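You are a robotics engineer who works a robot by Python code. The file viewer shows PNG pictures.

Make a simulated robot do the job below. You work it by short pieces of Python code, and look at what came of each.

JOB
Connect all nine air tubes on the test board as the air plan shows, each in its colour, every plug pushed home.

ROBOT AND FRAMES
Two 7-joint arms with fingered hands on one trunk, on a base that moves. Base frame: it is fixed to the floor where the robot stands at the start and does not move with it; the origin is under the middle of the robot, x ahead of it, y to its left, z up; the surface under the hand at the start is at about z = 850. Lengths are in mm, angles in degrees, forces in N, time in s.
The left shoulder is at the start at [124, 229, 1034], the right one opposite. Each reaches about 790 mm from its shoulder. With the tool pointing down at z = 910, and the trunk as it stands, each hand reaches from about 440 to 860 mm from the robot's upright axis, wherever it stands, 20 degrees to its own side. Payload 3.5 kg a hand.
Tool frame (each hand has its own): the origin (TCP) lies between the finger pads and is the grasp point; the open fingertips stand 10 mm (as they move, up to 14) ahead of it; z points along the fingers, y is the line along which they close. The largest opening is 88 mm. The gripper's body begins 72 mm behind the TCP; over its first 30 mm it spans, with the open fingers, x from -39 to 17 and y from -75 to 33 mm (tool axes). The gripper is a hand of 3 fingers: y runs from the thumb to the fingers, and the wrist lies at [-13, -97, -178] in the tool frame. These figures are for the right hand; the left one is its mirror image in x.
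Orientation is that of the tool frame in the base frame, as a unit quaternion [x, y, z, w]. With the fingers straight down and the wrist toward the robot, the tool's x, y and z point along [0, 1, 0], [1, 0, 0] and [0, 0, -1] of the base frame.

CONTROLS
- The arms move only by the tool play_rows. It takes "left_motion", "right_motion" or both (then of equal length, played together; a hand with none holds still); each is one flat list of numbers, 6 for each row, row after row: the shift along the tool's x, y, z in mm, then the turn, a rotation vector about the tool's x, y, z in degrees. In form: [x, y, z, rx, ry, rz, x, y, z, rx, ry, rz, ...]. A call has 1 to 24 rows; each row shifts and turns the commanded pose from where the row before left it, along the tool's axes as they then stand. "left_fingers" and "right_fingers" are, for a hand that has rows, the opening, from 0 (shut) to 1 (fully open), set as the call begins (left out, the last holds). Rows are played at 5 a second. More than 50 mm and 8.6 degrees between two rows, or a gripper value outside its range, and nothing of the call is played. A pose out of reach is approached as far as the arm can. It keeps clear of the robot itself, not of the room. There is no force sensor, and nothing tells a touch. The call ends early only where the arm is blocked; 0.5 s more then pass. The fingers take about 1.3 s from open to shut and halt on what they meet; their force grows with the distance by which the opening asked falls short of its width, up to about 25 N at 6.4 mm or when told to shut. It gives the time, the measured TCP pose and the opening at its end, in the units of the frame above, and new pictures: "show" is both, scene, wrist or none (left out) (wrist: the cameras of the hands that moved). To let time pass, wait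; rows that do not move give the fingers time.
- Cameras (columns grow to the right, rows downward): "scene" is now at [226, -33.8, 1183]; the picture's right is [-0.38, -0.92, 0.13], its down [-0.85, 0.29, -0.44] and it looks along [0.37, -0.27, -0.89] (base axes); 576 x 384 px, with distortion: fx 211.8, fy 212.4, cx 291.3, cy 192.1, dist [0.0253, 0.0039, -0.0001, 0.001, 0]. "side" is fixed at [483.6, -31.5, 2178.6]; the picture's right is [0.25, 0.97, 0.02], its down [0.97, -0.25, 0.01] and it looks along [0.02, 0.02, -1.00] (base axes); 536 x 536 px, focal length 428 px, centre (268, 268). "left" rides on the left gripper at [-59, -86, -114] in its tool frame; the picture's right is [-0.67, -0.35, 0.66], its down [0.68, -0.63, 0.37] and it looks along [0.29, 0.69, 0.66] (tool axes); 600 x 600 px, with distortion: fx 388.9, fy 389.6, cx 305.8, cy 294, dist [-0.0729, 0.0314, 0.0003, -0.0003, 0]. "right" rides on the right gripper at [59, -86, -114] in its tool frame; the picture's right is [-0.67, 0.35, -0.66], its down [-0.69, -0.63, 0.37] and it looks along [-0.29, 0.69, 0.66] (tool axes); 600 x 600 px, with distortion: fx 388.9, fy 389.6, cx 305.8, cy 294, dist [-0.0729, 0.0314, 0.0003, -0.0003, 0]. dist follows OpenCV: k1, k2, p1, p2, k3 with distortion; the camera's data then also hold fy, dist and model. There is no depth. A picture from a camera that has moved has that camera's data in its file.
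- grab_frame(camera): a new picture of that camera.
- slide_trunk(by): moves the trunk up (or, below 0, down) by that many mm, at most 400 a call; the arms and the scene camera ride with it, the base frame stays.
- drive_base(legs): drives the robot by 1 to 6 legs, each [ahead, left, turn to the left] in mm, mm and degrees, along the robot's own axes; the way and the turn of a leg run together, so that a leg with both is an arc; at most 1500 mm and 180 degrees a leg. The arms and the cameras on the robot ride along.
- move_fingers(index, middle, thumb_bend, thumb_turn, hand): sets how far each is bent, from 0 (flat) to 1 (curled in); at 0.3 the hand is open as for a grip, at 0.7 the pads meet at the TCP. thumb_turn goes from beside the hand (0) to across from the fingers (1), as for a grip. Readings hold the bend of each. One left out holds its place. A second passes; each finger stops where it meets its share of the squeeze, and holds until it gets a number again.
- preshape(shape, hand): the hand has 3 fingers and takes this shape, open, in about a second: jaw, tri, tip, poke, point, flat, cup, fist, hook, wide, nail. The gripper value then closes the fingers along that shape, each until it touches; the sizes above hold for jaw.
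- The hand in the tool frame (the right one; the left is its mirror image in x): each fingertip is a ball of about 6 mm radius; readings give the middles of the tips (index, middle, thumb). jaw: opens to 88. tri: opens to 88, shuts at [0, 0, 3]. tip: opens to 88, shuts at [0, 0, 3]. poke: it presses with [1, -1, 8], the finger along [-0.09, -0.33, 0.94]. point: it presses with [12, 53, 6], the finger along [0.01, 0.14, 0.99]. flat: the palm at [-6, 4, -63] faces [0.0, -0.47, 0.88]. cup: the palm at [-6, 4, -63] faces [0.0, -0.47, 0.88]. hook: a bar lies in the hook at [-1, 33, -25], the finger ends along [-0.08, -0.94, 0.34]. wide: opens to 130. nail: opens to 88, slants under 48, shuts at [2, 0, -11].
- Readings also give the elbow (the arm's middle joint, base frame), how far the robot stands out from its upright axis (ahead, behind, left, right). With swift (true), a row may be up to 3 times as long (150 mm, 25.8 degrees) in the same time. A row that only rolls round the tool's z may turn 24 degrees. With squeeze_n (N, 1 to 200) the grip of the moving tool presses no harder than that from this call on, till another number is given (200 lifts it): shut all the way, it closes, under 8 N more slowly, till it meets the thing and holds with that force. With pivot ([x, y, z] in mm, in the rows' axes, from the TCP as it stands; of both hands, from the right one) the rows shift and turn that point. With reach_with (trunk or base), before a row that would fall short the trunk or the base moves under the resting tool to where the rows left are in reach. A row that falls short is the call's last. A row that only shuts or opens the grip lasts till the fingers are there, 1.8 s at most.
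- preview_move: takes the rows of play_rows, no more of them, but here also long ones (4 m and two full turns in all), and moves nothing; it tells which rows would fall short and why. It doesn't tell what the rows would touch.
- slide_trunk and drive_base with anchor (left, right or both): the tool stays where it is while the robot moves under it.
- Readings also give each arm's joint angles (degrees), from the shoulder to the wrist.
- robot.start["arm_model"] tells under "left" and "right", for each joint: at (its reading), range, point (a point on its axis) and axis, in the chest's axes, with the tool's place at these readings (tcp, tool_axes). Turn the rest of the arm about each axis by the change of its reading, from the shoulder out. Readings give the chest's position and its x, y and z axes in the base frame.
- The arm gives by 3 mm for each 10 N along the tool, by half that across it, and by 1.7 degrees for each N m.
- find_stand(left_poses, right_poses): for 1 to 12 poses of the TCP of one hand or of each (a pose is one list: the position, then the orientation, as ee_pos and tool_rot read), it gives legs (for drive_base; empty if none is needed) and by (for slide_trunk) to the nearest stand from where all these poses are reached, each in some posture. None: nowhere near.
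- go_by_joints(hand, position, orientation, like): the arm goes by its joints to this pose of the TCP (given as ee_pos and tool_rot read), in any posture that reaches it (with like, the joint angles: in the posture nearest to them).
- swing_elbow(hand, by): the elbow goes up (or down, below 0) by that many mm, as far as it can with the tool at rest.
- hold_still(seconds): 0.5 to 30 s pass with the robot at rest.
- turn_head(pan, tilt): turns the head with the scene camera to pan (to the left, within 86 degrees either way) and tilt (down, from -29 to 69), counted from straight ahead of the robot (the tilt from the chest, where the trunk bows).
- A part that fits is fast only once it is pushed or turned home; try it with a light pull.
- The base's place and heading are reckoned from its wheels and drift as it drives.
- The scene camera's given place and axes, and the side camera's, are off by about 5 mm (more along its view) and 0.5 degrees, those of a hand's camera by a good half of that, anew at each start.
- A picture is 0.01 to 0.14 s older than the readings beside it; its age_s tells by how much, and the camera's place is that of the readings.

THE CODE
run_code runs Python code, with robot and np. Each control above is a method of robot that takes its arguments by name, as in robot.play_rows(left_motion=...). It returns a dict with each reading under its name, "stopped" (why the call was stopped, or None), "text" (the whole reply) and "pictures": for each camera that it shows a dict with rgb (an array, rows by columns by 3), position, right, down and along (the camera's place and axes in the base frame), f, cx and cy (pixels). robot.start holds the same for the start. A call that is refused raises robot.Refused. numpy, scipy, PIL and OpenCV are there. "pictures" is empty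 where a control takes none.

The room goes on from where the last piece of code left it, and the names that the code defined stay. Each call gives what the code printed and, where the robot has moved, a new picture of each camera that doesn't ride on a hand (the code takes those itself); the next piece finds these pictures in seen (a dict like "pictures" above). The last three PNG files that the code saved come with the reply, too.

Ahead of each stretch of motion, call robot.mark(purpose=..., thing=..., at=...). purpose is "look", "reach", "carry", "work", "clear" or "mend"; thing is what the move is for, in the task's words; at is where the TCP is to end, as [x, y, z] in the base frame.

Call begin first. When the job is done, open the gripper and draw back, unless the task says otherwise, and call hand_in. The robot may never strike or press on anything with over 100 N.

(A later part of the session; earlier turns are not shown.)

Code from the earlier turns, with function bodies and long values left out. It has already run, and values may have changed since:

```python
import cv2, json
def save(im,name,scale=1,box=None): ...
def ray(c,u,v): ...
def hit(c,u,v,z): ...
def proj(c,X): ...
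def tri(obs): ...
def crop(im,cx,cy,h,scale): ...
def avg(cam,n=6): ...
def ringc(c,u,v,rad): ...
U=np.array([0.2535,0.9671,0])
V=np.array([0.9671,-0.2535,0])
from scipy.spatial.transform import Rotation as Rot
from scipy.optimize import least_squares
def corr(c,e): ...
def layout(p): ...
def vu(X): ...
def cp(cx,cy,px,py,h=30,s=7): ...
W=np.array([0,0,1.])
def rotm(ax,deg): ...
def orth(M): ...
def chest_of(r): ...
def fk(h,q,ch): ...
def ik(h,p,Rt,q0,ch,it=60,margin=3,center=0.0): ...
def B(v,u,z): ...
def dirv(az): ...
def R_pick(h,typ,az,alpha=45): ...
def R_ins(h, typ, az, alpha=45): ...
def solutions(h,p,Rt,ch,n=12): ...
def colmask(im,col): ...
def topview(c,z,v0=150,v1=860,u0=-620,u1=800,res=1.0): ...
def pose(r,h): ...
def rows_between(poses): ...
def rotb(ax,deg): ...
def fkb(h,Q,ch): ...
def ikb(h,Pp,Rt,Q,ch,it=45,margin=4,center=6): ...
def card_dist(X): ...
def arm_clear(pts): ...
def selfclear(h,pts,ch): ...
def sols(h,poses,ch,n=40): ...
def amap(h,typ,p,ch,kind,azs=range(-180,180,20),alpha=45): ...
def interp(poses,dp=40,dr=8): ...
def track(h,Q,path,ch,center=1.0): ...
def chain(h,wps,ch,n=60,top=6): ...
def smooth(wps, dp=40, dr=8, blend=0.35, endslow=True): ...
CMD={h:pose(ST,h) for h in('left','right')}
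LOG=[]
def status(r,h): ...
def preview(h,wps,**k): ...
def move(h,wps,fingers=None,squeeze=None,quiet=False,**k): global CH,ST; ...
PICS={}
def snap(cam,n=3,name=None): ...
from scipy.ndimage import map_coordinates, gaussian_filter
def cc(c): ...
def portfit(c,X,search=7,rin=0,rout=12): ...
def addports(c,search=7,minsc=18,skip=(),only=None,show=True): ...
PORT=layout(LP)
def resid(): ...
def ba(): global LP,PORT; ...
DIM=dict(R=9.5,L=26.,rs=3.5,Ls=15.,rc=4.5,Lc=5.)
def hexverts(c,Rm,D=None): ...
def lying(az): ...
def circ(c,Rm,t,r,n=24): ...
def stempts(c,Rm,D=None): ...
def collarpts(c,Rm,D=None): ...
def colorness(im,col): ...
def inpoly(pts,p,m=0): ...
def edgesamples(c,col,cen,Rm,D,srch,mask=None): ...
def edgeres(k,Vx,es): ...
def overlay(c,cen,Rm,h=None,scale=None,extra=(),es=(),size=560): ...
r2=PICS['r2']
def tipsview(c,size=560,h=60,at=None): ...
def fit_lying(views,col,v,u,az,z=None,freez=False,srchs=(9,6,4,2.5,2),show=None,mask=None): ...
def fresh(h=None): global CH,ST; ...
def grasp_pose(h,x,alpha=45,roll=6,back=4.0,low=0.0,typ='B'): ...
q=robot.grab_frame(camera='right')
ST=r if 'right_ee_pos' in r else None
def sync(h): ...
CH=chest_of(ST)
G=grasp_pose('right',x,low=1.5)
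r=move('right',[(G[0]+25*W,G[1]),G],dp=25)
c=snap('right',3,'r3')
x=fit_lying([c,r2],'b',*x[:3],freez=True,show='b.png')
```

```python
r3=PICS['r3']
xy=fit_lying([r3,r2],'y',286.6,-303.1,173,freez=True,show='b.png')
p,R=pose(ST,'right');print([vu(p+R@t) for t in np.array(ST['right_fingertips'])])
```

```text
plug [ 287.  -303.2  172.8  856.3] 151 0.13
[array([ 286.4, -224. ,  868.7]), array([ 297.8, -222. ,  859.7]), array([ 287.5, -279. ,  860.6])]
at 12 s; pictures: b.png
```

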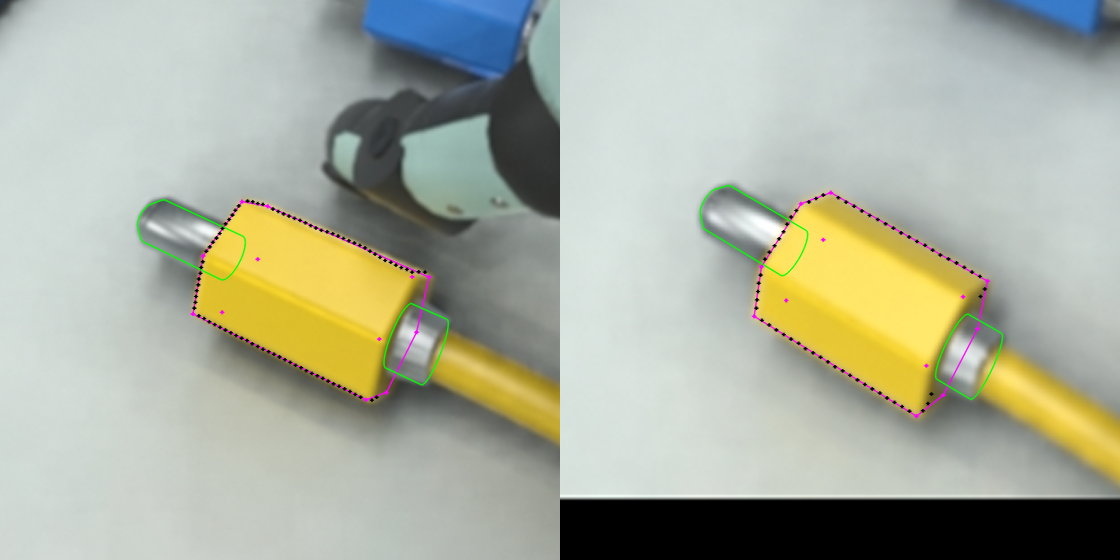

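```python
ZP=856.6
x=np.array([289.2,-252.0,175,ZP])
G=grasp_pose('right',x,low=0.7);p,R=pose(ST,'right');print(vu(G[0]-p))
tgt=(CMD['right'][0]+G[0]-p,CMD['right'][1])
r=move('right',[tgt],fingers=0.3)
def grip(h,f,squeeze=None,n=1):
    global ST
    kw={h+'_motion':[0.]*6*n,h+'_fingers':float(f)}
    if squeeze is not None: kw['squeeze_n']=squeeze
    r=robot.play_rows(**kw);ST=r;LOG.append(r['text']);status(r,h);print(r[h+'_fingertips'],r[h+'_bend']);return r
r=grip('right',0)
c=snap('right',3,'r4')
t0=cv2.resize(crop(c,275,375,70,5),(700,700))
robot.mark(purpose='carry',thing='blue tube, near plug, to port 4A',at=(PORT['4A']+15*W).round().tolist())
r=move('right',[(CMD['right'][0]+B(15,5,70),CMD['right'][1])],dp=20);print(r['right_fingertips'])
c=snap('right',3,'r5')
save(np.hstack([t0,cv2.resize(crop(c,275,375,70,5),(700,700))]),'a.png');save(c,'b.png',1.6)
```

```text
[ 1.8 -1.7 -0.9]
right vu [ 292.9 -251.7  863.5] meas-cmd(vu) [-1.3  2.   0.4] rot [ 0.2  0.1 -0.1] w 31.8 q [  -4   54   -4   98  152 -121   -7] elbow [ 149.4 -459.3 1023.7] t 13.0 stopped: None
right vu [ 294.8 -251.5  865.2] meas-cmd(vu) [0.5 2.2 2.1] rot [ 0.3  0.1 -0. ] w 16.4 q [  -4   54   -5   98  152 -121   -7] elbow [ 150.1 -458.8 1027.9] t 13.9 stopped: None
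[[5.4, 9.0, 2.2], [-9.9, 14.1, 2.1], [2.9, -6.7, 0.0]] [0.7, 0.64, 0.64, 1.0]
right vu [ 308.2 -246.5  933.1] meas-cmd(vu) [-1.1  2.1  0. ] rot [ 0.1 -0.   0.1] w 0.1 q [  -2   62   -3  105  160 -118   -1] elbow [ 169.8 -480.3 1062.5] t 15.4 stopped: None
[[5.6, -0.2, 3.0], [-10.5, 5.2, 2.9], [-2.1, 4.5, -0.8]]
at 15 s; pictures: scene, side, a.png, b.png
```

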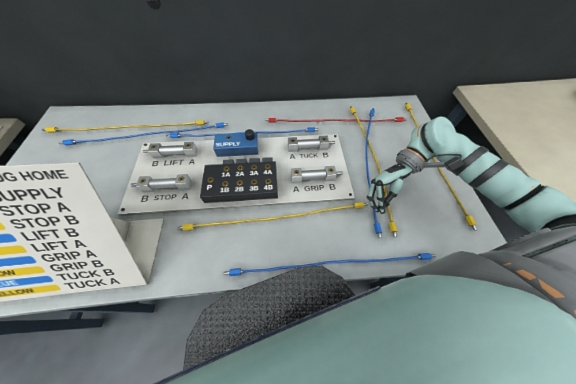

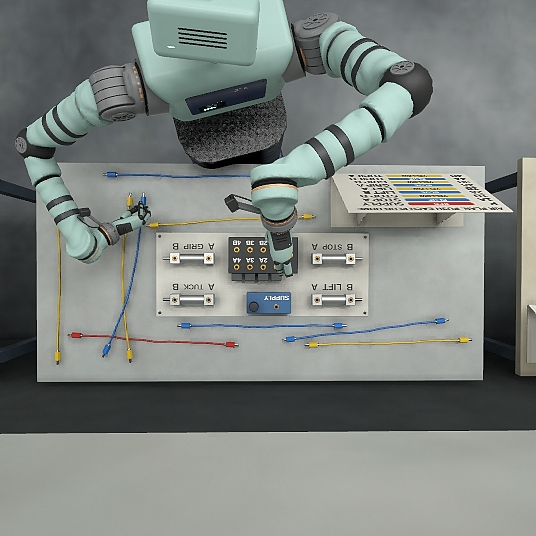

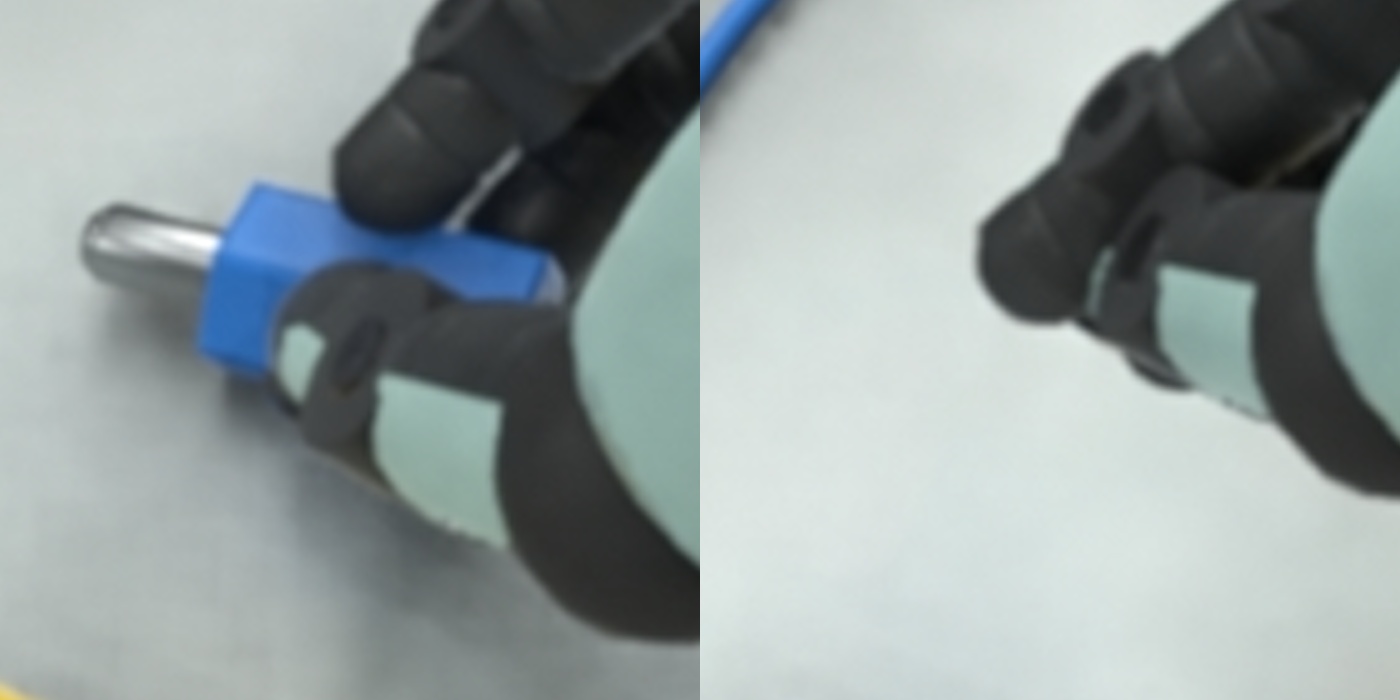

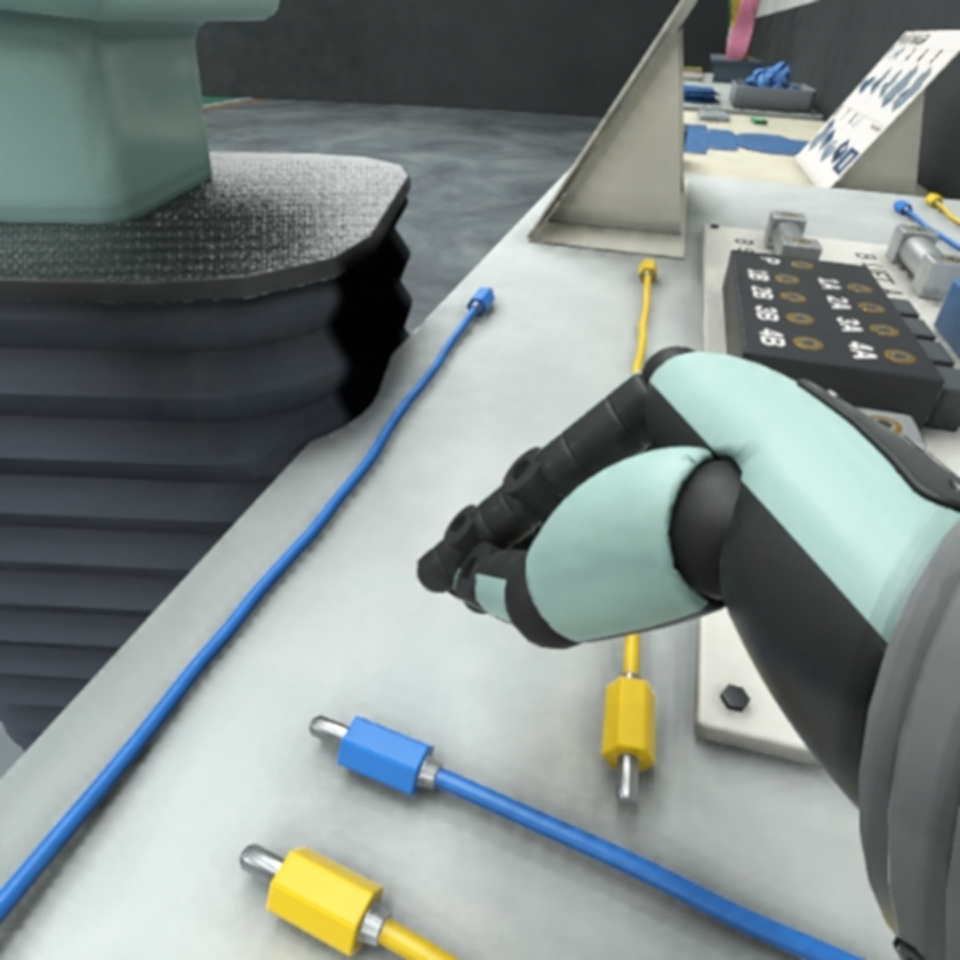

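```python
robot.mark(purpose='mend',thing='blue tube, near plug: grip anew',at=B(292,-250,862).round().tolist())
r=robot.preshape(shape='tip',hand='right');ST=r;print(r['text'])
c=snap('right',3,'r6');save(c,'a.png',1.6)
addports(PICS['r5']);addports(c);ba()
x=fit_lying([c,PICS['r5']],'b',287,-246,177,freez=True,srchs=(14,9,6,4,2.5,2),show='b.png')
```

```text
time_s: 16.3
left_ee_pos: [466.9, 15.6, 1302.9]
left_tool_rot: [0.706, 0.708, 0.001, 0.0]
left_grip_width: 87.7
left_shape: jaw
left_bend: [0.3, 0.3, 0.3, 0.97]
left_fingertips: [[-5.2, 49.4, 2.2], [10.1, 50.2, 3.0], [-0.3, -49.6, 0.6]]
left_joint angles: [135.9, 47.6, -89.1, 92.6, 128.2, -97.2, 103.3]
left_elbow: [258.3, 293.3, 1448.9]
right_ee_pos: [235.6, -316.6, 932.9]
right_tool_rot: [0.133, 0.913, 0.11, -0.37]
right_grip_width: 76.0
right_shape: tip
right_bend: [0.34, 0.91, 0.33, 1.0]
right_fingertips: [[1.9, 44.9, 2.6], [-7.1, -3.2, -36.6], [-2.9, -39.2, 4.4]]
right_joint angles: [-1.9, 62.4, -2.9, 105.0, 160.2, -117.8, -1.4]
right_elbow: [42.5, -507.8, 1062.5]
trunk travel left (down, up): [-285.0, 170.0]
robot x, y, heading: [2.3, -6.3, -0.1]
stands out: [531.0, 230.0, 355.0, 579.0]
chest position: [-3.6, -1.4, 1209.2]
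chest axes: [[0.9968, 0.0001, -0.08], [0.0, 1.0, 0.0014], [0.08, -0.0014, 0.9968]]
head pan, tilt: [-20.0, 55.0]
right 
right 
LP [429.7  -82.59  14.65 893.94 892.01 897.86  40.01  52.07 162.05  16.
 120.01 172.18 243.85 -84.07 101.93  26.03 150.89] sd [0.91 0.58 0.06 1.61 1.62 1.72] rms 0.46
left [-2.76  0.35 -2.02  0.15  0.34  0.26] [1.38 1.09 0.63 0.05 0.04 0.05]
right [ 0.12  3.48 -2.94  0.05  0.09  0.13] [1.32 1.29 0.49 0.06 0.05 0.05]
plug [ 295.5 -259.6  170.   883.3] 14 0.07
at 18 s; pictures: scene, side, a.png, b.png
```

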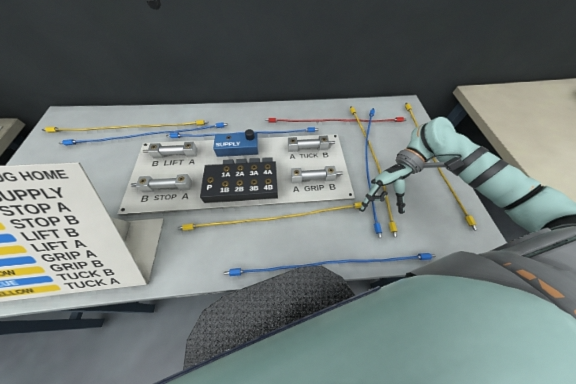

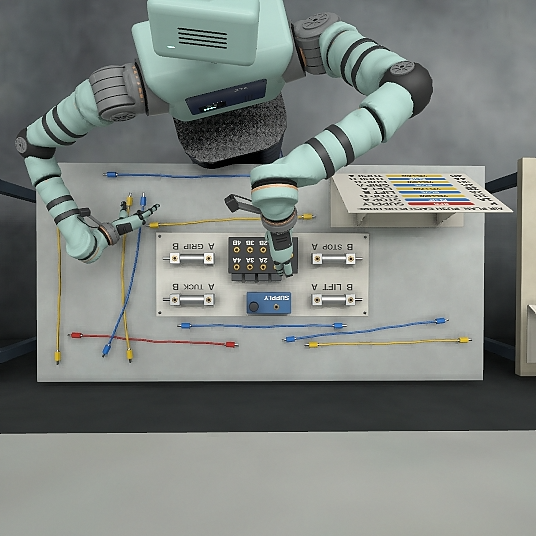

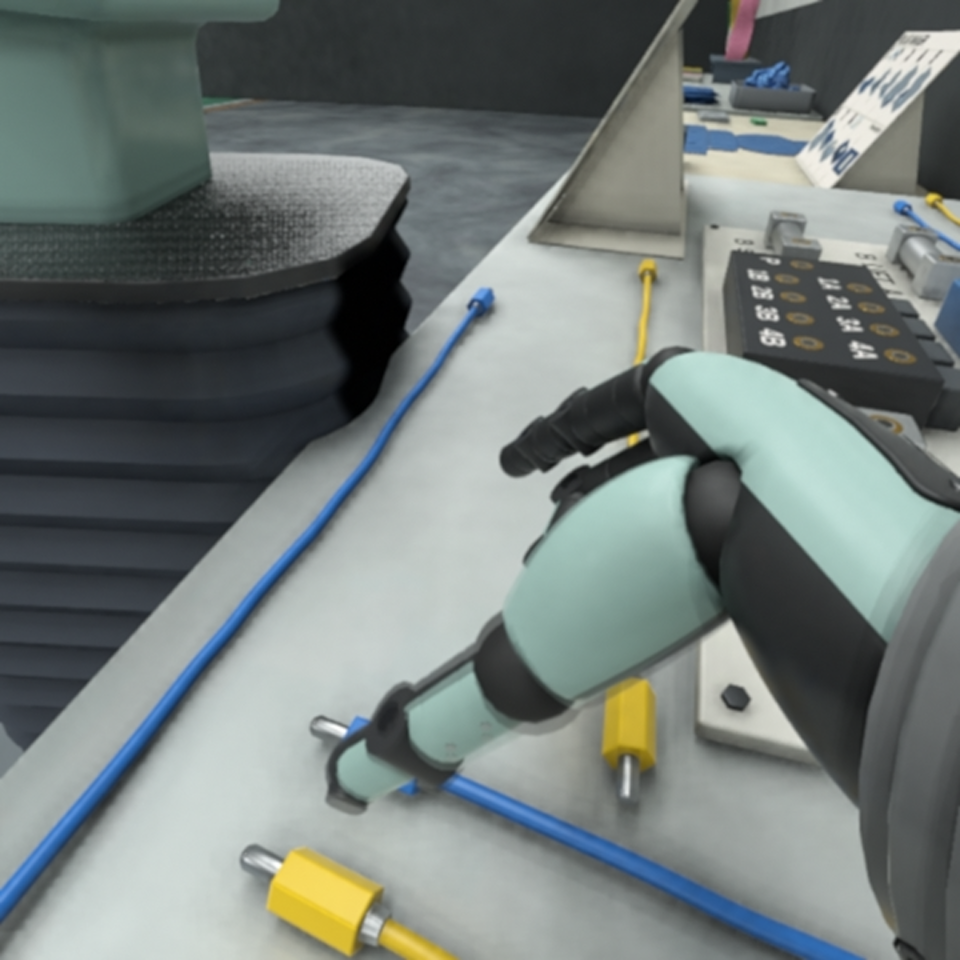

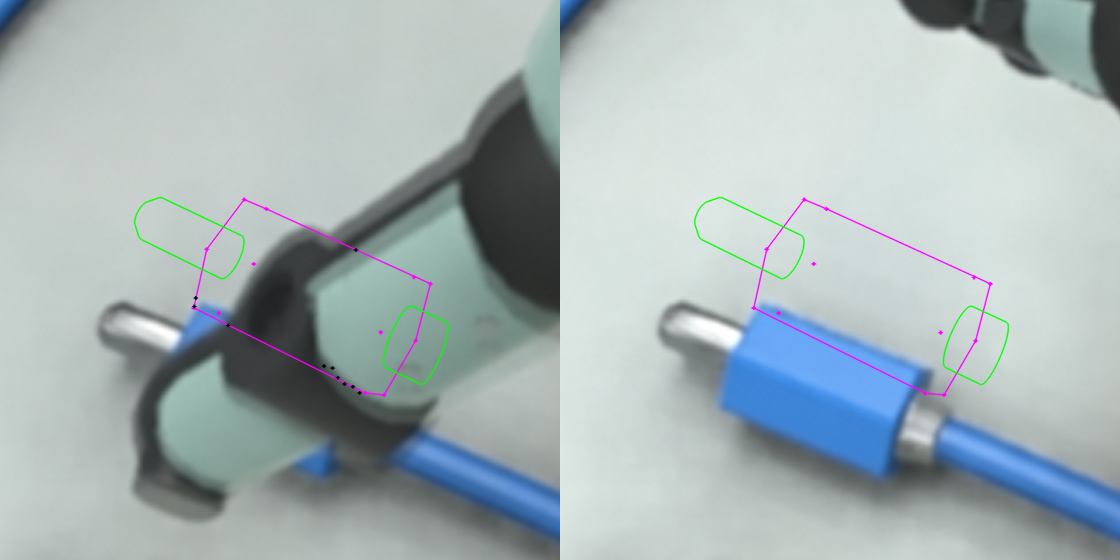

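```python
def blob_init(c,col,v,u,z=None,rad=35):
    z=ZP if z is None else z
    k=cc(c);res=0.5
    vv,uu=np.meshgrid(np.arange(v-rad-15,v+rad+15,res),np.arange(u-rad-15,u+rad+15,res),indexing='ij')
    p=proj(k,(vv[...,None]*V+uu[...,None]*U+z*W).reshape(-1,3)).reshape(vv.shape+(2,)).astype(np.float32)
    ch=cv2.remap(colorness(c['rgb'],col).astype(np.float32),p[...,0],p[...,1],cv2.INTER_LINEAR)
    m=(ch>0.45*np.percentile(ch,99)).astype(np.uint8)
    o=cv2.morphologyEx(m,cv2.MORPH_OPEN,cv2.getStructuringElement(cv2.MORPH_ELLIPSE,(25,25)))
    n,lab,st,cen=cv2.connectedComponentsWithStats(o)
    if n<2: print('no blob');return v,u
    i=1+np.argmin([np.hypot(*(cen[j]-np.array(o.shape)/2)) for j in range(1,n)])
    return vv[lab==i].mean(),uu[lab==i].mean()
def find_lying(views,col,v,u,az,**k):
    v,u=blob_init(views[0],col,v,u,k.get('z'));return fit_lying(views,col,v,u,az,**k)
x=find_lying([PICS['r5']],'b',287,-246,177,show='b.png')
def grasp_pose(h,x,alpha=45,roll=0,back=2.0,low=0.0,typ='B',tips=None):
    s=dirv(x[2]);c=B(x[0],x[1],x[3]);R=R_pick(h,typ,x[2],alpha)
    R2=rotm(s,roll)@R
    if R2[2,1]<0 and roll>0 or R2[2,1]>0 and roll<0: R2=rotm(s,-roll)@R
    mx=1 if h=='right' else -1
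    tips=(np.array([[0.5*mx,14,3.5],[-0.5*mx,-14,3.5]]) if tips is None else np.array(tips))@R2.T
    p=c-s*back+low*W-tips.mean(0)
    return p,R2
robot.mark(purpose='reach',thing='blue tube, near plug',at=B(x[0],x[1],860).round().tolist())
G=grasp_pose('right',x,low=6)
r=move('right',[(G[0]+25*W,G[1]),G],fingers=0.38,dp=20);print(r['right_fingertips'],r['right_bend'])
c=snap('right',3,'r7');save(c,'a.png',1.6)
p,R=pose(ST,'right');print([vu(p+R@t) for t in np.array(ST['right_fingertips'])])
x=fit_lying([c,PICS['r5']],'b',*x[:3],freez=True,show='b.png')
```

```text
plug [ 287.  -260.3  174.2  856.6] 58 0.12
right vu [ 290.  -259.5  863.9] meas-cmd(vu) [-1.3  1.2 -1.2] rot [0.2 0.1 0.1] w 29.5 q [  -5   56   -4  101  148 -119   -3] elbow [ 146.2 -468.1 1037.1] t 20.0 stopped: None
[[1.6, 16.7, 2.9], [-6.8, -2.4, -41.5], [-0.2, -20.3, 1.7]] [0.6, 0.94, 0.56, 1.0]
[array([ 288.5, -242.5,  862.9]), array([ 323.8, -265.1,  888.4]), array([ 287. , -279.6,  862.6])]
plug [ 286.7 -260.9  174.1  858. ] 121 0.16
at 20 s; pictures: scene, side, a.png, b.png
```

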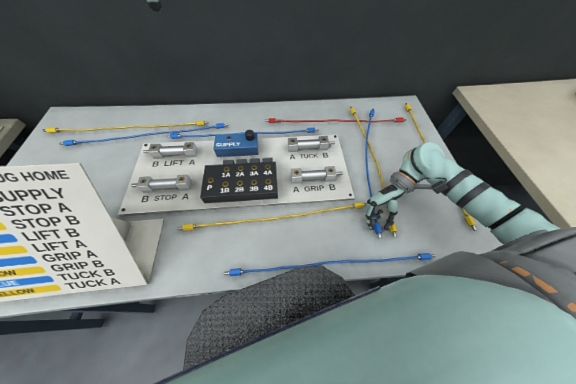

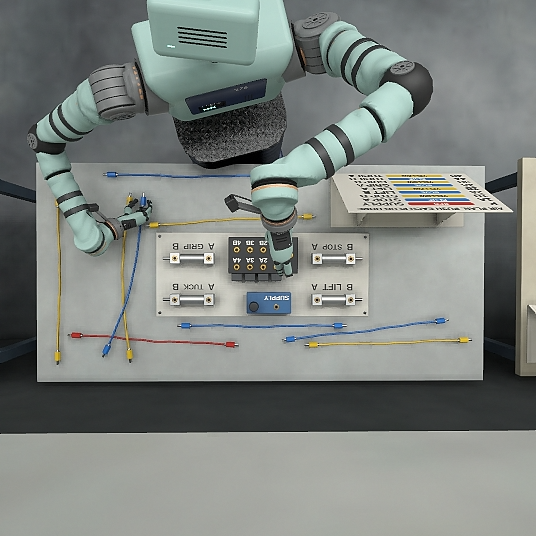

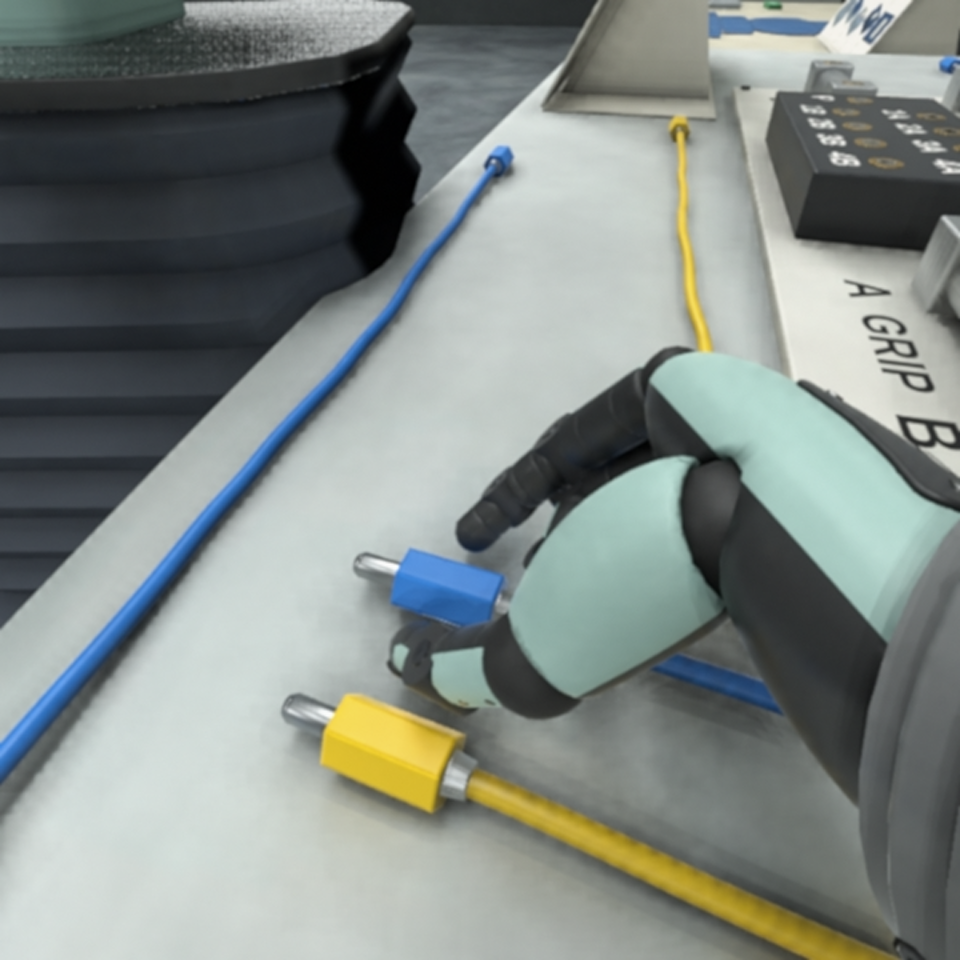

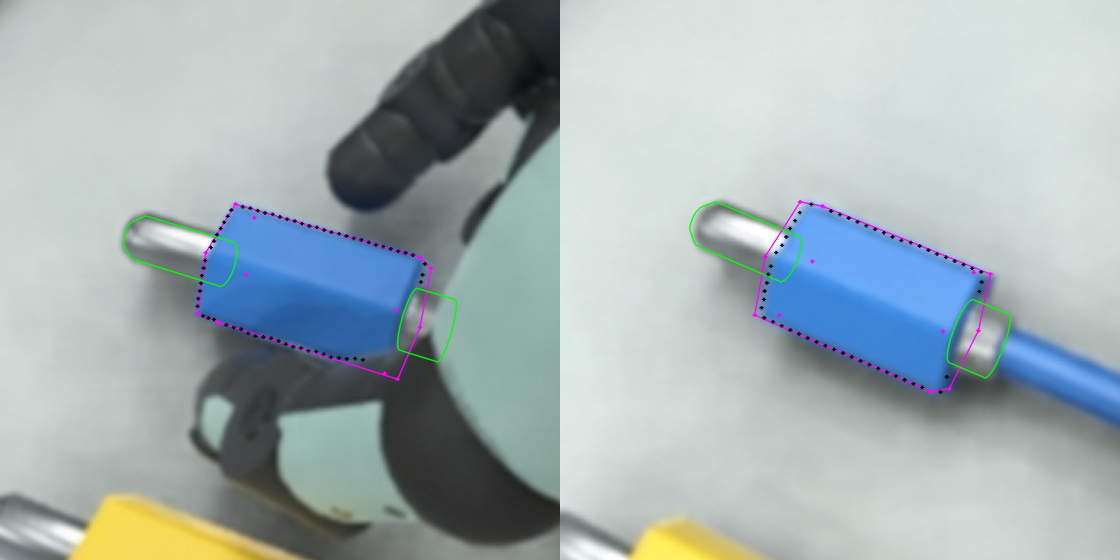

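```python
r=move('right',[(CMD['right'][0]+B(1,0.3,-6.5),CMD['right'][1])],dp=5);print(r['right_fingertips'])
p,R=pose(ST,'right');print([vu(p+R@t) for t in np.array(ST['right_fingertips'])])
c=snap('right',3,'r8');t0=cv2.resize(crop(c,275,375,70,5),(700,700))
r=grip('right',0,squeeze=10)
p,R=pose(ST,'right');print([vu(p+R@t) for t in np.array(ST['right_fingertips'])])
c=snap('right',3,'r9')
save(np.hstack([t0,cv2.resize(crop(c,275,375,70,5),(700,700))]),'a.png')
```

```text
right vu [ 292.3 -258.9  860. ] meas-cmd(vu) [0.  1.5 1.4] rot [ 0.2  0.1 -0.1] w 33.4 q [  -5   55   -5  100  148 -119   -4] elbow [ 148.8 -461.  1029.5] t 20.9 stopped: None
[[0.2, 24.0, 3.2], [-6.6, -3.5, -40.6], [1.2, -22.9, 2.7]]
[array([ 292.3, -234.7,  857.9]), array([ 325.3, -265.6,  884. ]), array([ 287.4, -281.4,  859. ])]
right vu [ 292.5 -258.9  859.9] meas-cmd(vu) [0.1 1.4 1.3] rot [ 0.2  0.1 -0.1] w 22.3 q [  -5   55   -5  100  148 -119   -4] elbow [ 148.8 -461.  1029.5] t 21.6 stopped: None
[[0.0, 17.4, 3.6], [-6.6, -3.5, -40.6], [1.4, -17.2, 2.7]] [0.59, 0.93, 0.59, 1.0]
[array([ 291.6, -241.4,  857.3]), array([ 325.4, -265.6,  883.9]), array([ 287.9, -275.8,  859. ])]
at 22 s; pictures: scene, side, a.png
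```

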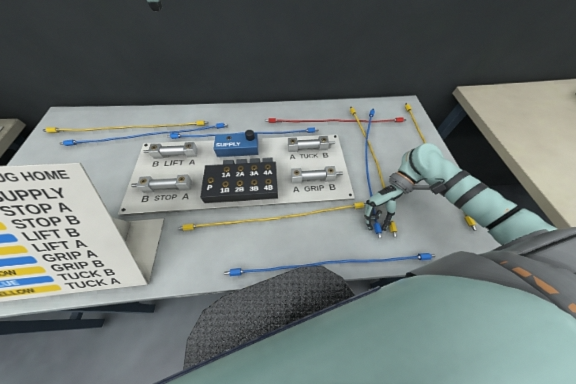

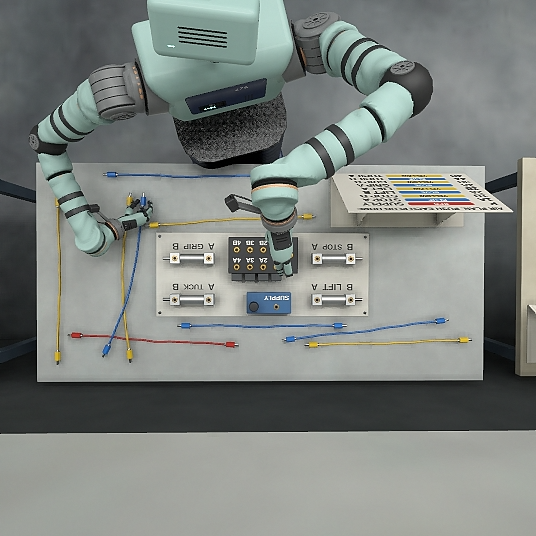

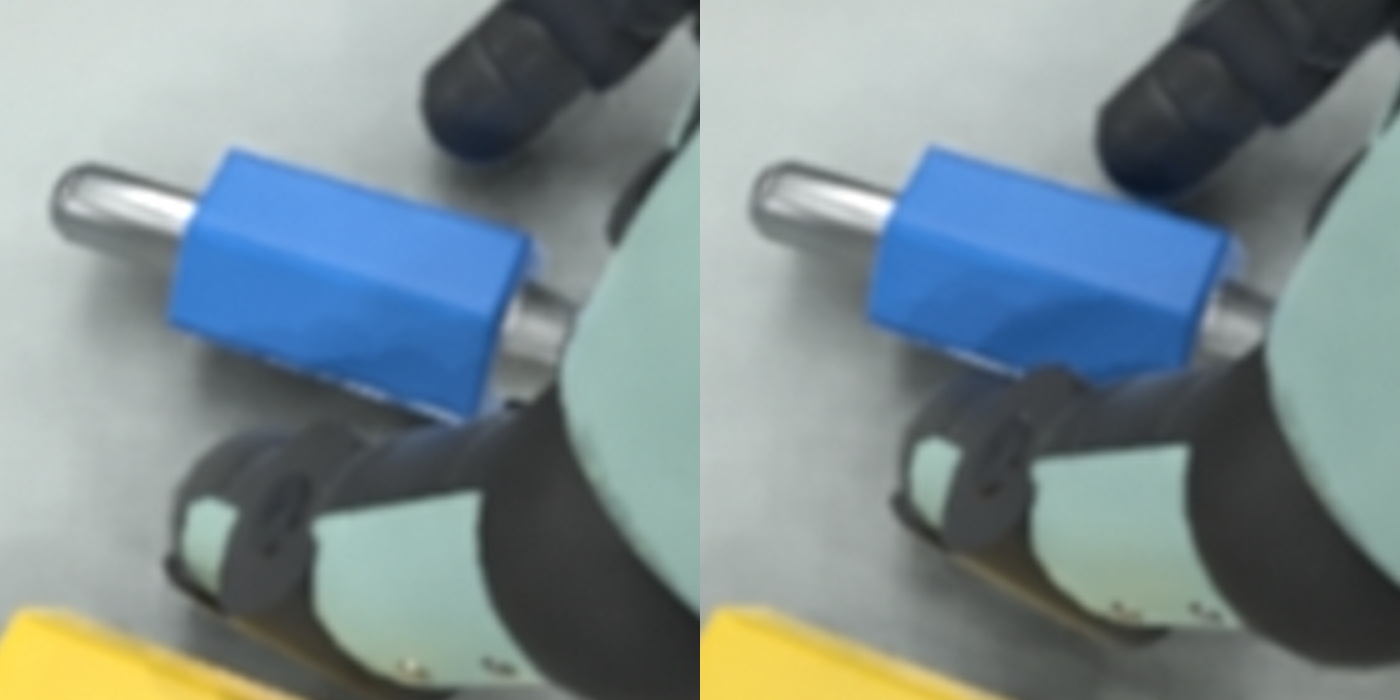

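```python
def tipsw(h):
    p,R=pose(ST,h);print('tips',ST[h+'_fingertips'],[vu(p+R@t) for t in np.array(ST[h+'_fingertips'])[[0,2]]])
p1=(CMD['right'][0]+B(0,-0.5,1.5),CMD['right'][1])
r=robot.play_rows(right_motion=rows_between([CMD['right'],p1])+[0.]*12,right_fingers=0);CMD['right']=p1;ST=r;status(r,'right');tipsw('right')
c=snap('right',3,'r10');save(cv2.resize(crop(c,275,375,70,5),(700,700)),'a.png')
```

```text
right vu [ 291.8 -261.1  859.9] meas-cmd(vu) [-0.5 -0.2 -0.2] rot [0.2 0.1 0.1] w 12.6 q [  -5   55   -5  100  148 -119   -4] elbow [ 149.9 -461.7 1031.9] t 22.6 stopped: None
tips [[0.2, 12.1, 2.8], [-6.0, -2.8, -44.1], [0.0, -14.3, 3.5]] [array([ 290.9, -248.8,  858. ]), array([ 287.9, -275.1,  857.5])]
at 23 s; pictures: scene, side, a.png
```

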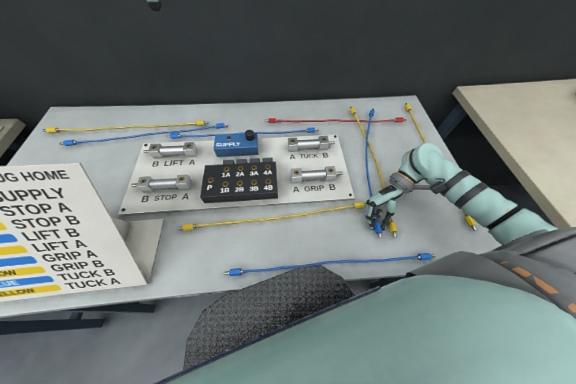

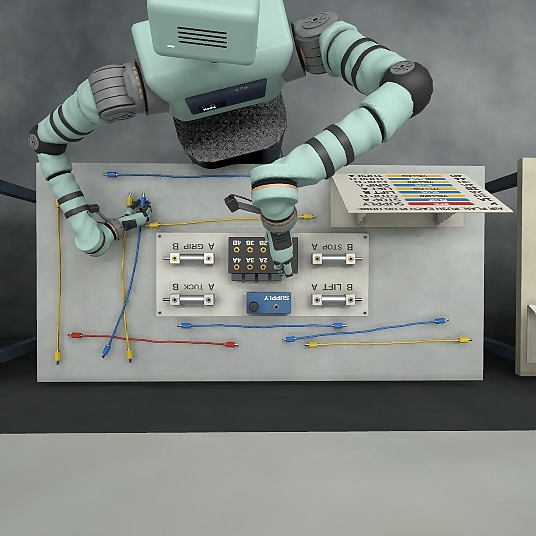

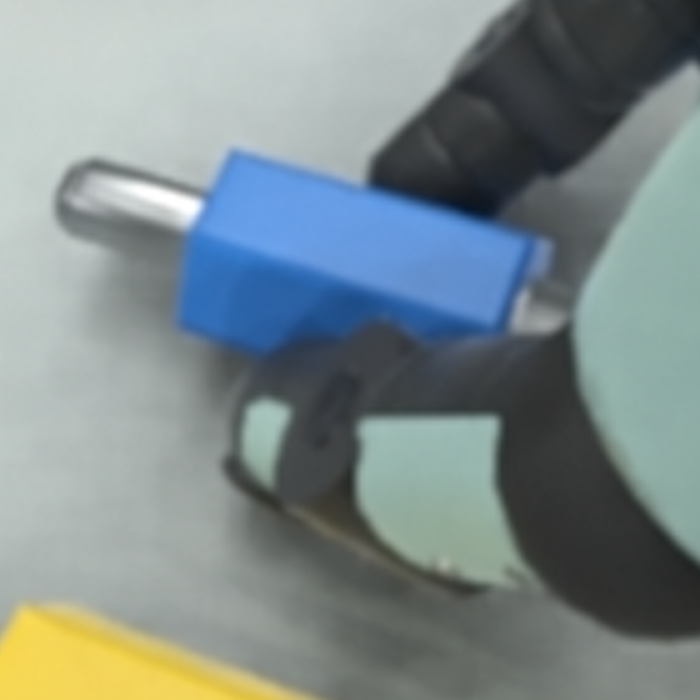

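```python
robot.mark(purpose='carry',thing='blue tube, near plug, to port 4A',at=(PORT['4A']+15*W).round().tolist())
r=move('right',[(CMD['right'][0]+B(3,0,25),CMD['right'][1]),(CMD['right'][0]+B(20,10,80),CMD['right'][1])],dp=18);tipsw('right')
c=snap('right',3,'r11');save(cv2.resize(crop(c,275,375,70,5),(700,700)),'a.png');save(c,'b.png',1.5)
```

```text
right vu [ 312.3 -250.4  941. ] meas-cmd(vu) [0.  0.5 0.9] rot [0.2 0.1 0.1] w 12.7 q [  -1   65   -3  107  158 -117    4] elbow [ 176.9 -482.5 1075.8] t 24.3 stopped: None
tips [[1.3, 12.1, 2.7], [-6.4, -2.8, -45.9], [0.6, -12.4, 2.0]] [array([ 310.7, -238.1,  940. ]), array([ 309.3, -262.6,  940.1])]
at 24 s; pictures: scene, side, a.png, b.png
```

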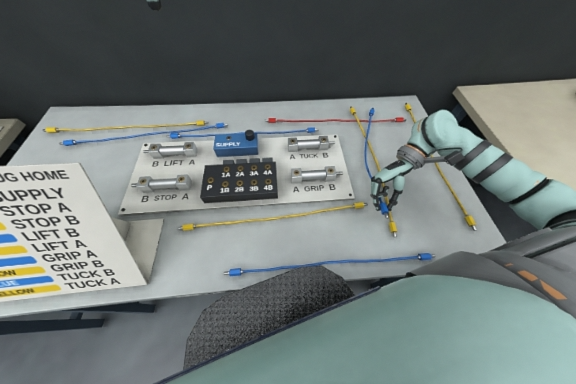

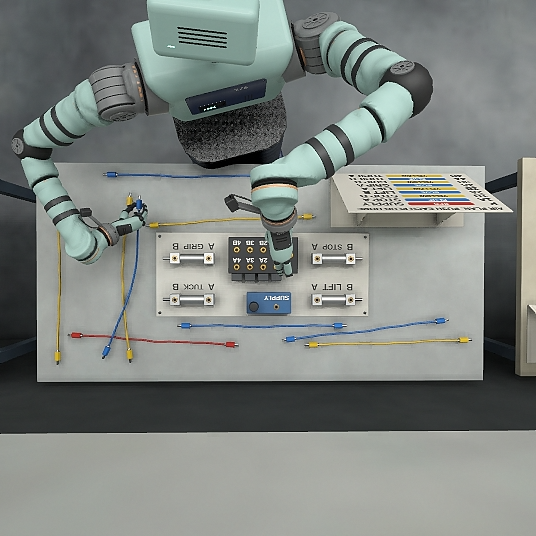

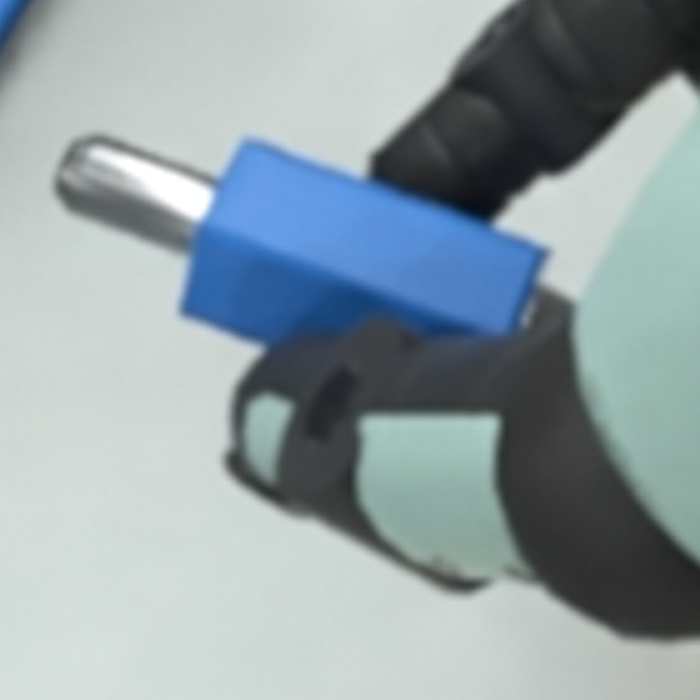

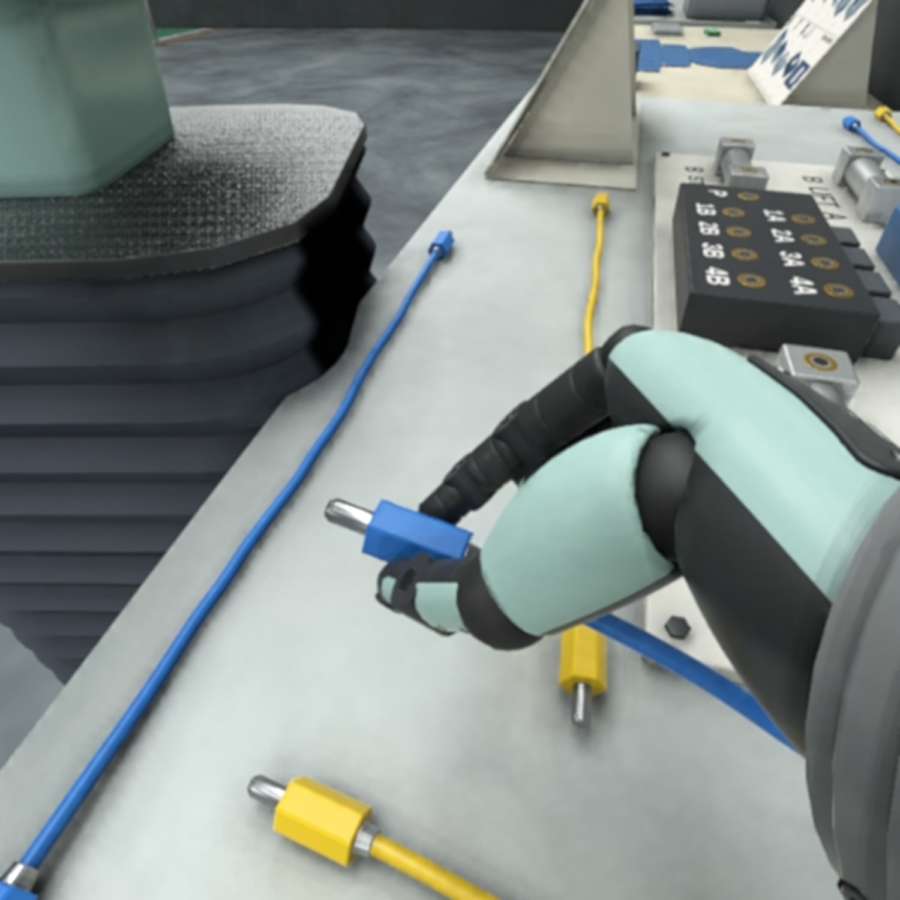

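```python
def stemsamples(c,cen,Rm,srch):
    k=cc(c);im=np.array(c['rgb']).astype(float);h=DIM['L']/2;a=Rm[:,2]
    vd=cen+a*20-k['position'];side=np.cross(a,vd);side/=np.linalg.norm(side)
    pb=proj(k,hexverts(cen,Rm));out=[];ts=np.arange(-srch-2,srch+3.01,0.25)
    for t in np.arange(h+1,h+DIM['Ls']-2.4,1.0):
        for sg in(1,-1):
            q=proj(k,cen+a*t+sg*side*DIM['rs']);q0=proj(k,cen+a*t);d=proj(k,cen+a*(t+1))-q0;d/=np.linalg.norm(d)
            n=np.array([d[1],-d[0]]);n*=np.sign(n@(q-q0))
            if inpoly(pb,q,3): continue
            pr=np.stack([map_coordinates(im[...,j],[q[1]+ts*n[1],q[0]+ts*n[0]],order=1,mode='nearest') for j in range(3)],1)
            g=np.linalg.norm(pr[6:]-pr[:-6],axis=1)/1.73;tg=ts[3:-3]
            pk=[i for i in range(1,len(g)-1) if g[i]>=g[i-1] and g[i]>g[i+1] and g[i]>9 and abs(tg[i])<=srch]
            if not pk: continue
            m=max(pk,key=lambda i:tg[i]) if srch>1.6 else min(pk,key=lambda i:abs(tg[i]))
            lo=max(m-3,0);hi=m+4;w=np.clip(g[lo:hi]-0.6*g[m],0,None);out.append((t,sg,q+n*(w*tg[lo:hi]).sum()/w.sum()))
    return out
def stemres(k,cen,Rm,ss,dr=0):
    if not ss: return np.zeros(0)
    a=Rm[:,2];vd=cen+a*20-k['position'];side=np.cross(a,vd);side/=np.linalg.norm(side)
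    t=np.array([s[0] for s in ss])[:,None];sg=np.array([s[1] for s in ss])[:,None];q=np.array([s[2] for s in ss])
    X=cen+a*t+sg*side*(DIM['rs']+dr);p=np.atleast_2d(proj(k,X));d=np.atleast_2d(proj(k,X+a))-p;d/=np.linalg.norm(d,axis=1)[:,None]
    return (q-p)[:,0]*d[:,1]-(q-p)[:,1]*d[:,0]
def creases(c,cen,Rm,srch,col):
    k=cc(c);im=np.array(c['rgb']).astype(float);lum=im.mean(2);ch=c.setdefault('_c'+col,colorness(c['rgb'],col));Vx=hexverts(cen,Rm);p=proj(k,Vx);out=[]
    ts=np.arange(-srch-2,srch+2.01,0.25)
    for i in range(6):
        vis=[]
        for dd in(-30,30):
            an=np.radians(i*60+dd);nn=np.cos(an)*Rm[:,0]+np.sin(an)*Rm[:,1];vd=k['position']-Vx[i];vis.append(nn@vd/np.linalg.norm(vd))
        if min(vis)<0.22: continue
        e=p[i+6]-p[i];n=np.array([e[1],-e[0]])/np.linalg.norm(e)
        for t in np.linspace(0.08,0.92,14):
            q=p[i]+e*t;co=[q[1]+ts*n[1],q[0]+ts*n[0]]
            if map_coordinates(ch,co,order=1,mode='nearest').min()<45: continue
            pr=map_coordinates(lum,co,order=1,mode='nearest');g=np.abs(pr[8:]-pr[:-8]);tg=ts[4:-4];m=np.argmax(np.where(np.abs(tg)<=srch,g,0))
            if g[m]<7: continue
            lo=max(m-5,0);hi=m+6;w=np.clip(g[lo:hi]-0.5*g[m],0,None);out.append((i,i+6,q+n*(w*tg[lo:hi]).sum()/w.sum()))
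    return out
def darkmask(c):
    return None
def fit6(c,col,cen,Rm,srchs=(7,5,3,2,1.5),ymid=None,sy=0.5,show=None,extra=(),stem=True,verbose=True,axprior=None):
    k=cc(c);tp,tR=c['tool'];cen=np.array(cen,float);Rm=np.array(Rm);dr=0
    if ymid is None: ymid=(c['tips'][0][1]+c['tips'][2][1])/2
    tmid=(c['tips'][0]+c['tips'][2])/2
    im=np.array(c['rgb']).astype(float)
    # the thumb stands in front of the plug: leave out edges near it
    th=tp+tR@c['tips'][2];mx=1 if c['cam']=='right' else -1
    tq=proj(k,np.array([th+tR@np.array(o) for o in[[0,0,0],[0,-6,-8],[1*mx,-12,-18],[3*mx,-18,-30],[5*mx,-22,-42]]]))
    rad=np.array([8.5,9,9.5,11,14])*k['f']/np.array([140,132,122,110,100])
    def mask(q): return bool((np.linalg.norm(tq-q,axis=1)<rad).any())
    for srch in srchs:
        es=edgesamples(c,col,cen,Rm,DIM,srch,mask);cs=creases(c,cen,Rm,min(srch,4),col) if srch<=5 else [];ss=stemsamples(c,cen,Rm,min(srch,3)) if (stem and srch<=3) else []
        def un(y): return cen+y[:3],Rm@Rot.from_rotvec(np.radians(y[3:6])).as_matrix()
        def f(y):
            c2,R2=un(y);Vx=hexverts(c2,R2);ct=tR.T@(c2-tp);at=tR.T@R2[:,2];pin=ct+at*((tmid-ct)@at)
            pri=[(pin[1]-ymid)/sy*0.3]+list(y[:3]*0.02)+list(y[3:6]*0.01)+[y[6]*0.3]
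            if axprior is not None: pri+=list(np.degrees(np.cross(at,axprior[0]))/axprior[1]*0.3)
            return np.concatenate([edgeres(k,Vx,es),0.7*edgeres(k,Vx,cs),0.7*stemres(k,c2,R2,ss,y[6]),pri])
        n=len(es)+len(cs)+len(ss);fs=max(0.35,srch/5)
        def loss(z):
            rho=np.stack([np.log1p(z),1/(1+z),-1/(1+z)**2]);rho[:,n:]=np.stack([z[n:]*4,np.full(len(z)-n,4.),np.zeros(len(z)-n)]);return rho
        s=least_squares(f,np.r_[np.zeros(6),dr],loss=loss,f_scale=fs);cen,Rm=un(s.x);dr=s.x[6]
    ct=tR.T@(cen-tp);at=tR.T@Rm[:,2];tip=ct+at*(DIM['L']/2+DIM['Ls'])
    if verbose: print('in hand: centre',ct.round(1),'axis pitch %.1f yaw %.1f'%(np.degrees(np.arctan2(at[0]*mx,at[2])),np.degrees(np.arcsin(at[1]))),'tip',tip.round(1),'n',len(es),len(cs),len(ss),'med %.2f dr %.2f'%(np.median(np.abs(s.fun[:n])),dr),'| world tilt %.1f'%np.degrees(np.arccos(-Rm[2,2])))
    img=overlay(c,cen,Rm,es=es+cs+[(0,0,s_[2]) for s_ in ss],extra=extra,size=700)
    if show: save(img,show)
    return dict(c=ct,R=tR.T@Rm,tip=tip,a=at,img=img,cw=cen,Rw=Rm,cost=s.cost/max(n,1),n=n)
def held(c,col,prev,**k):
    tp,tR=c['tool'];return fit6(c,col,tp+tR@prev['c'],tR@prev['R'],**k)
tp,tR=PICS['r10']['tool']
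I0=dict(c=tR.T@(B(286.5,-261,857)-tp),R=tR.T@lying(174))
I1=held(PICS['r10'],'b',I0);I2=held(PICS['r11'],'b',I1);I3=held(PICS['r11'],'b',I2,sy=5)
save(np.hstack([I1['img'],I2['img']]),'a.png')
```

```text
in hand: centre [ 2.  -1.3  3.7] axis pitch 46.4 yaw -0.8 tip [21.7 -1.7 22.5] n 46 14 15 med 0.19 dr 0.30 | world tilt 91.5
in hand: centre [ 0.8 -0.3  6.9] axis pitch 53.9 yaw -3.0 tip [22.8 -1.7 22.9] n 37 13 18 med 0.16 dr 0.00 | world tilt 99.0
in hand: centre [ 0.8 -0.2  6.9] axis pitch 53.8 yaw -3.0 tip [22.8 -1.6 23. ] n 37 13 18 med 0.16 dr 0.01 | world tilt 99.0
at 24 s; pictures: a.png
```

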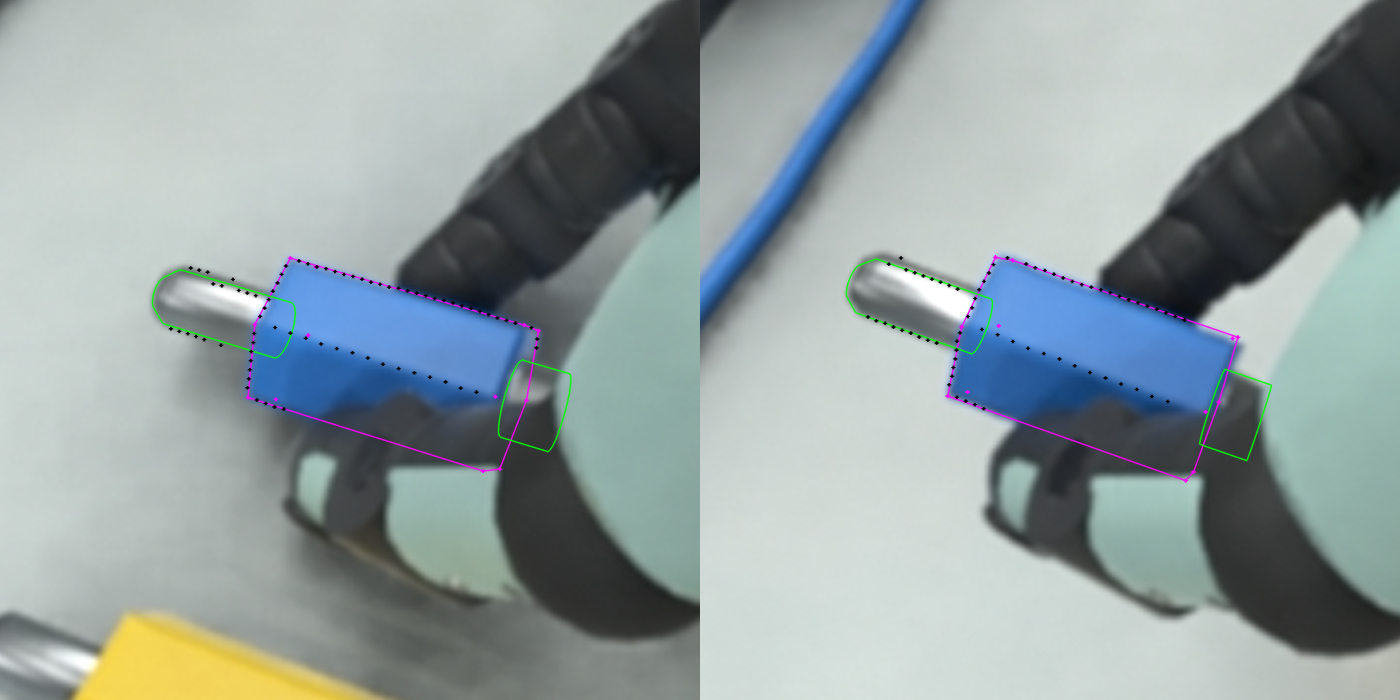

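```python
def upright(h,I,d,tipw):
    # tool pose that stands the held plug upright, fingers toward azimuth d, stem tip at tipw
    a=I['a']/np.linalg.norm(I['a']);f=np.array([0,0,1.])-a*a[2];f/=np.linalg.norm(f)
    Tm=np.stack([a,f,np.cross(a,f)],1);Wm=np.stack([-W,dirv(d),np.cross(-W,dirv(d))],1)
    R=orth(Wm@Tm.T);return np.array(tipw)-R@I['tip'],R
def mixR(R0,R1,t): return R0@Rot.from_rotvec(t*Rot.from_matrix(R0.T@R1).as_rotvec()).as_matrix()
I=I2
H=upright('right',I,-25,PORT['4A']+40*W)
wp=[(B(390,-140,1010),mixR(CMD['right'][1],H[1],0.45)),(H[0]+B(-10,-15,25),mixR(CMD['right'][1],H[1],0.95)),H]
preview('right',wp+[upright('right',I,-25,PORT['4A']-15*W)],blend=0)
r=move('right',wp,fingers=0,squeeze=20,dp=30,dr=6);tipsw('right')
c=snap('right',3,'r12');save(c,'b.png',1.6)
def portring(k,r_=8.8): return circ(PORT[k],np.eye(3),0,r_,40)
I=held(c,'b',I,show='a.png')
```

```text
16 rows: every row is in reach
right vu [481.7  33.8 964.9] meas-cmd(vu) [-2.4  2.3 -1. ] rot [-0.  -0.1 -0.1] w 7.5 q [  39   29  -54  123   21 -107   36] elbow [ 315.  -268.6  994. ] t 28.6 stopped: None
tips [[3.0, 8.1, 2.5], [-7.1, -1.9, -48.6], [1.4, -8.3, 2.0]] [array([485.7,  41. , 961.4]), array([478.7,  26.1, 962.2])]
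in hand: centre [ 9.2 -0.1 16.6] axis pitch 129.8 yaw -0.1 tip [30.1 -0.1 -0.8] n 9 0 5 med 0.27 dr 0.46 | world tilt 75.8
at 30 s; pictures: scene, side, b.png, a.png
```

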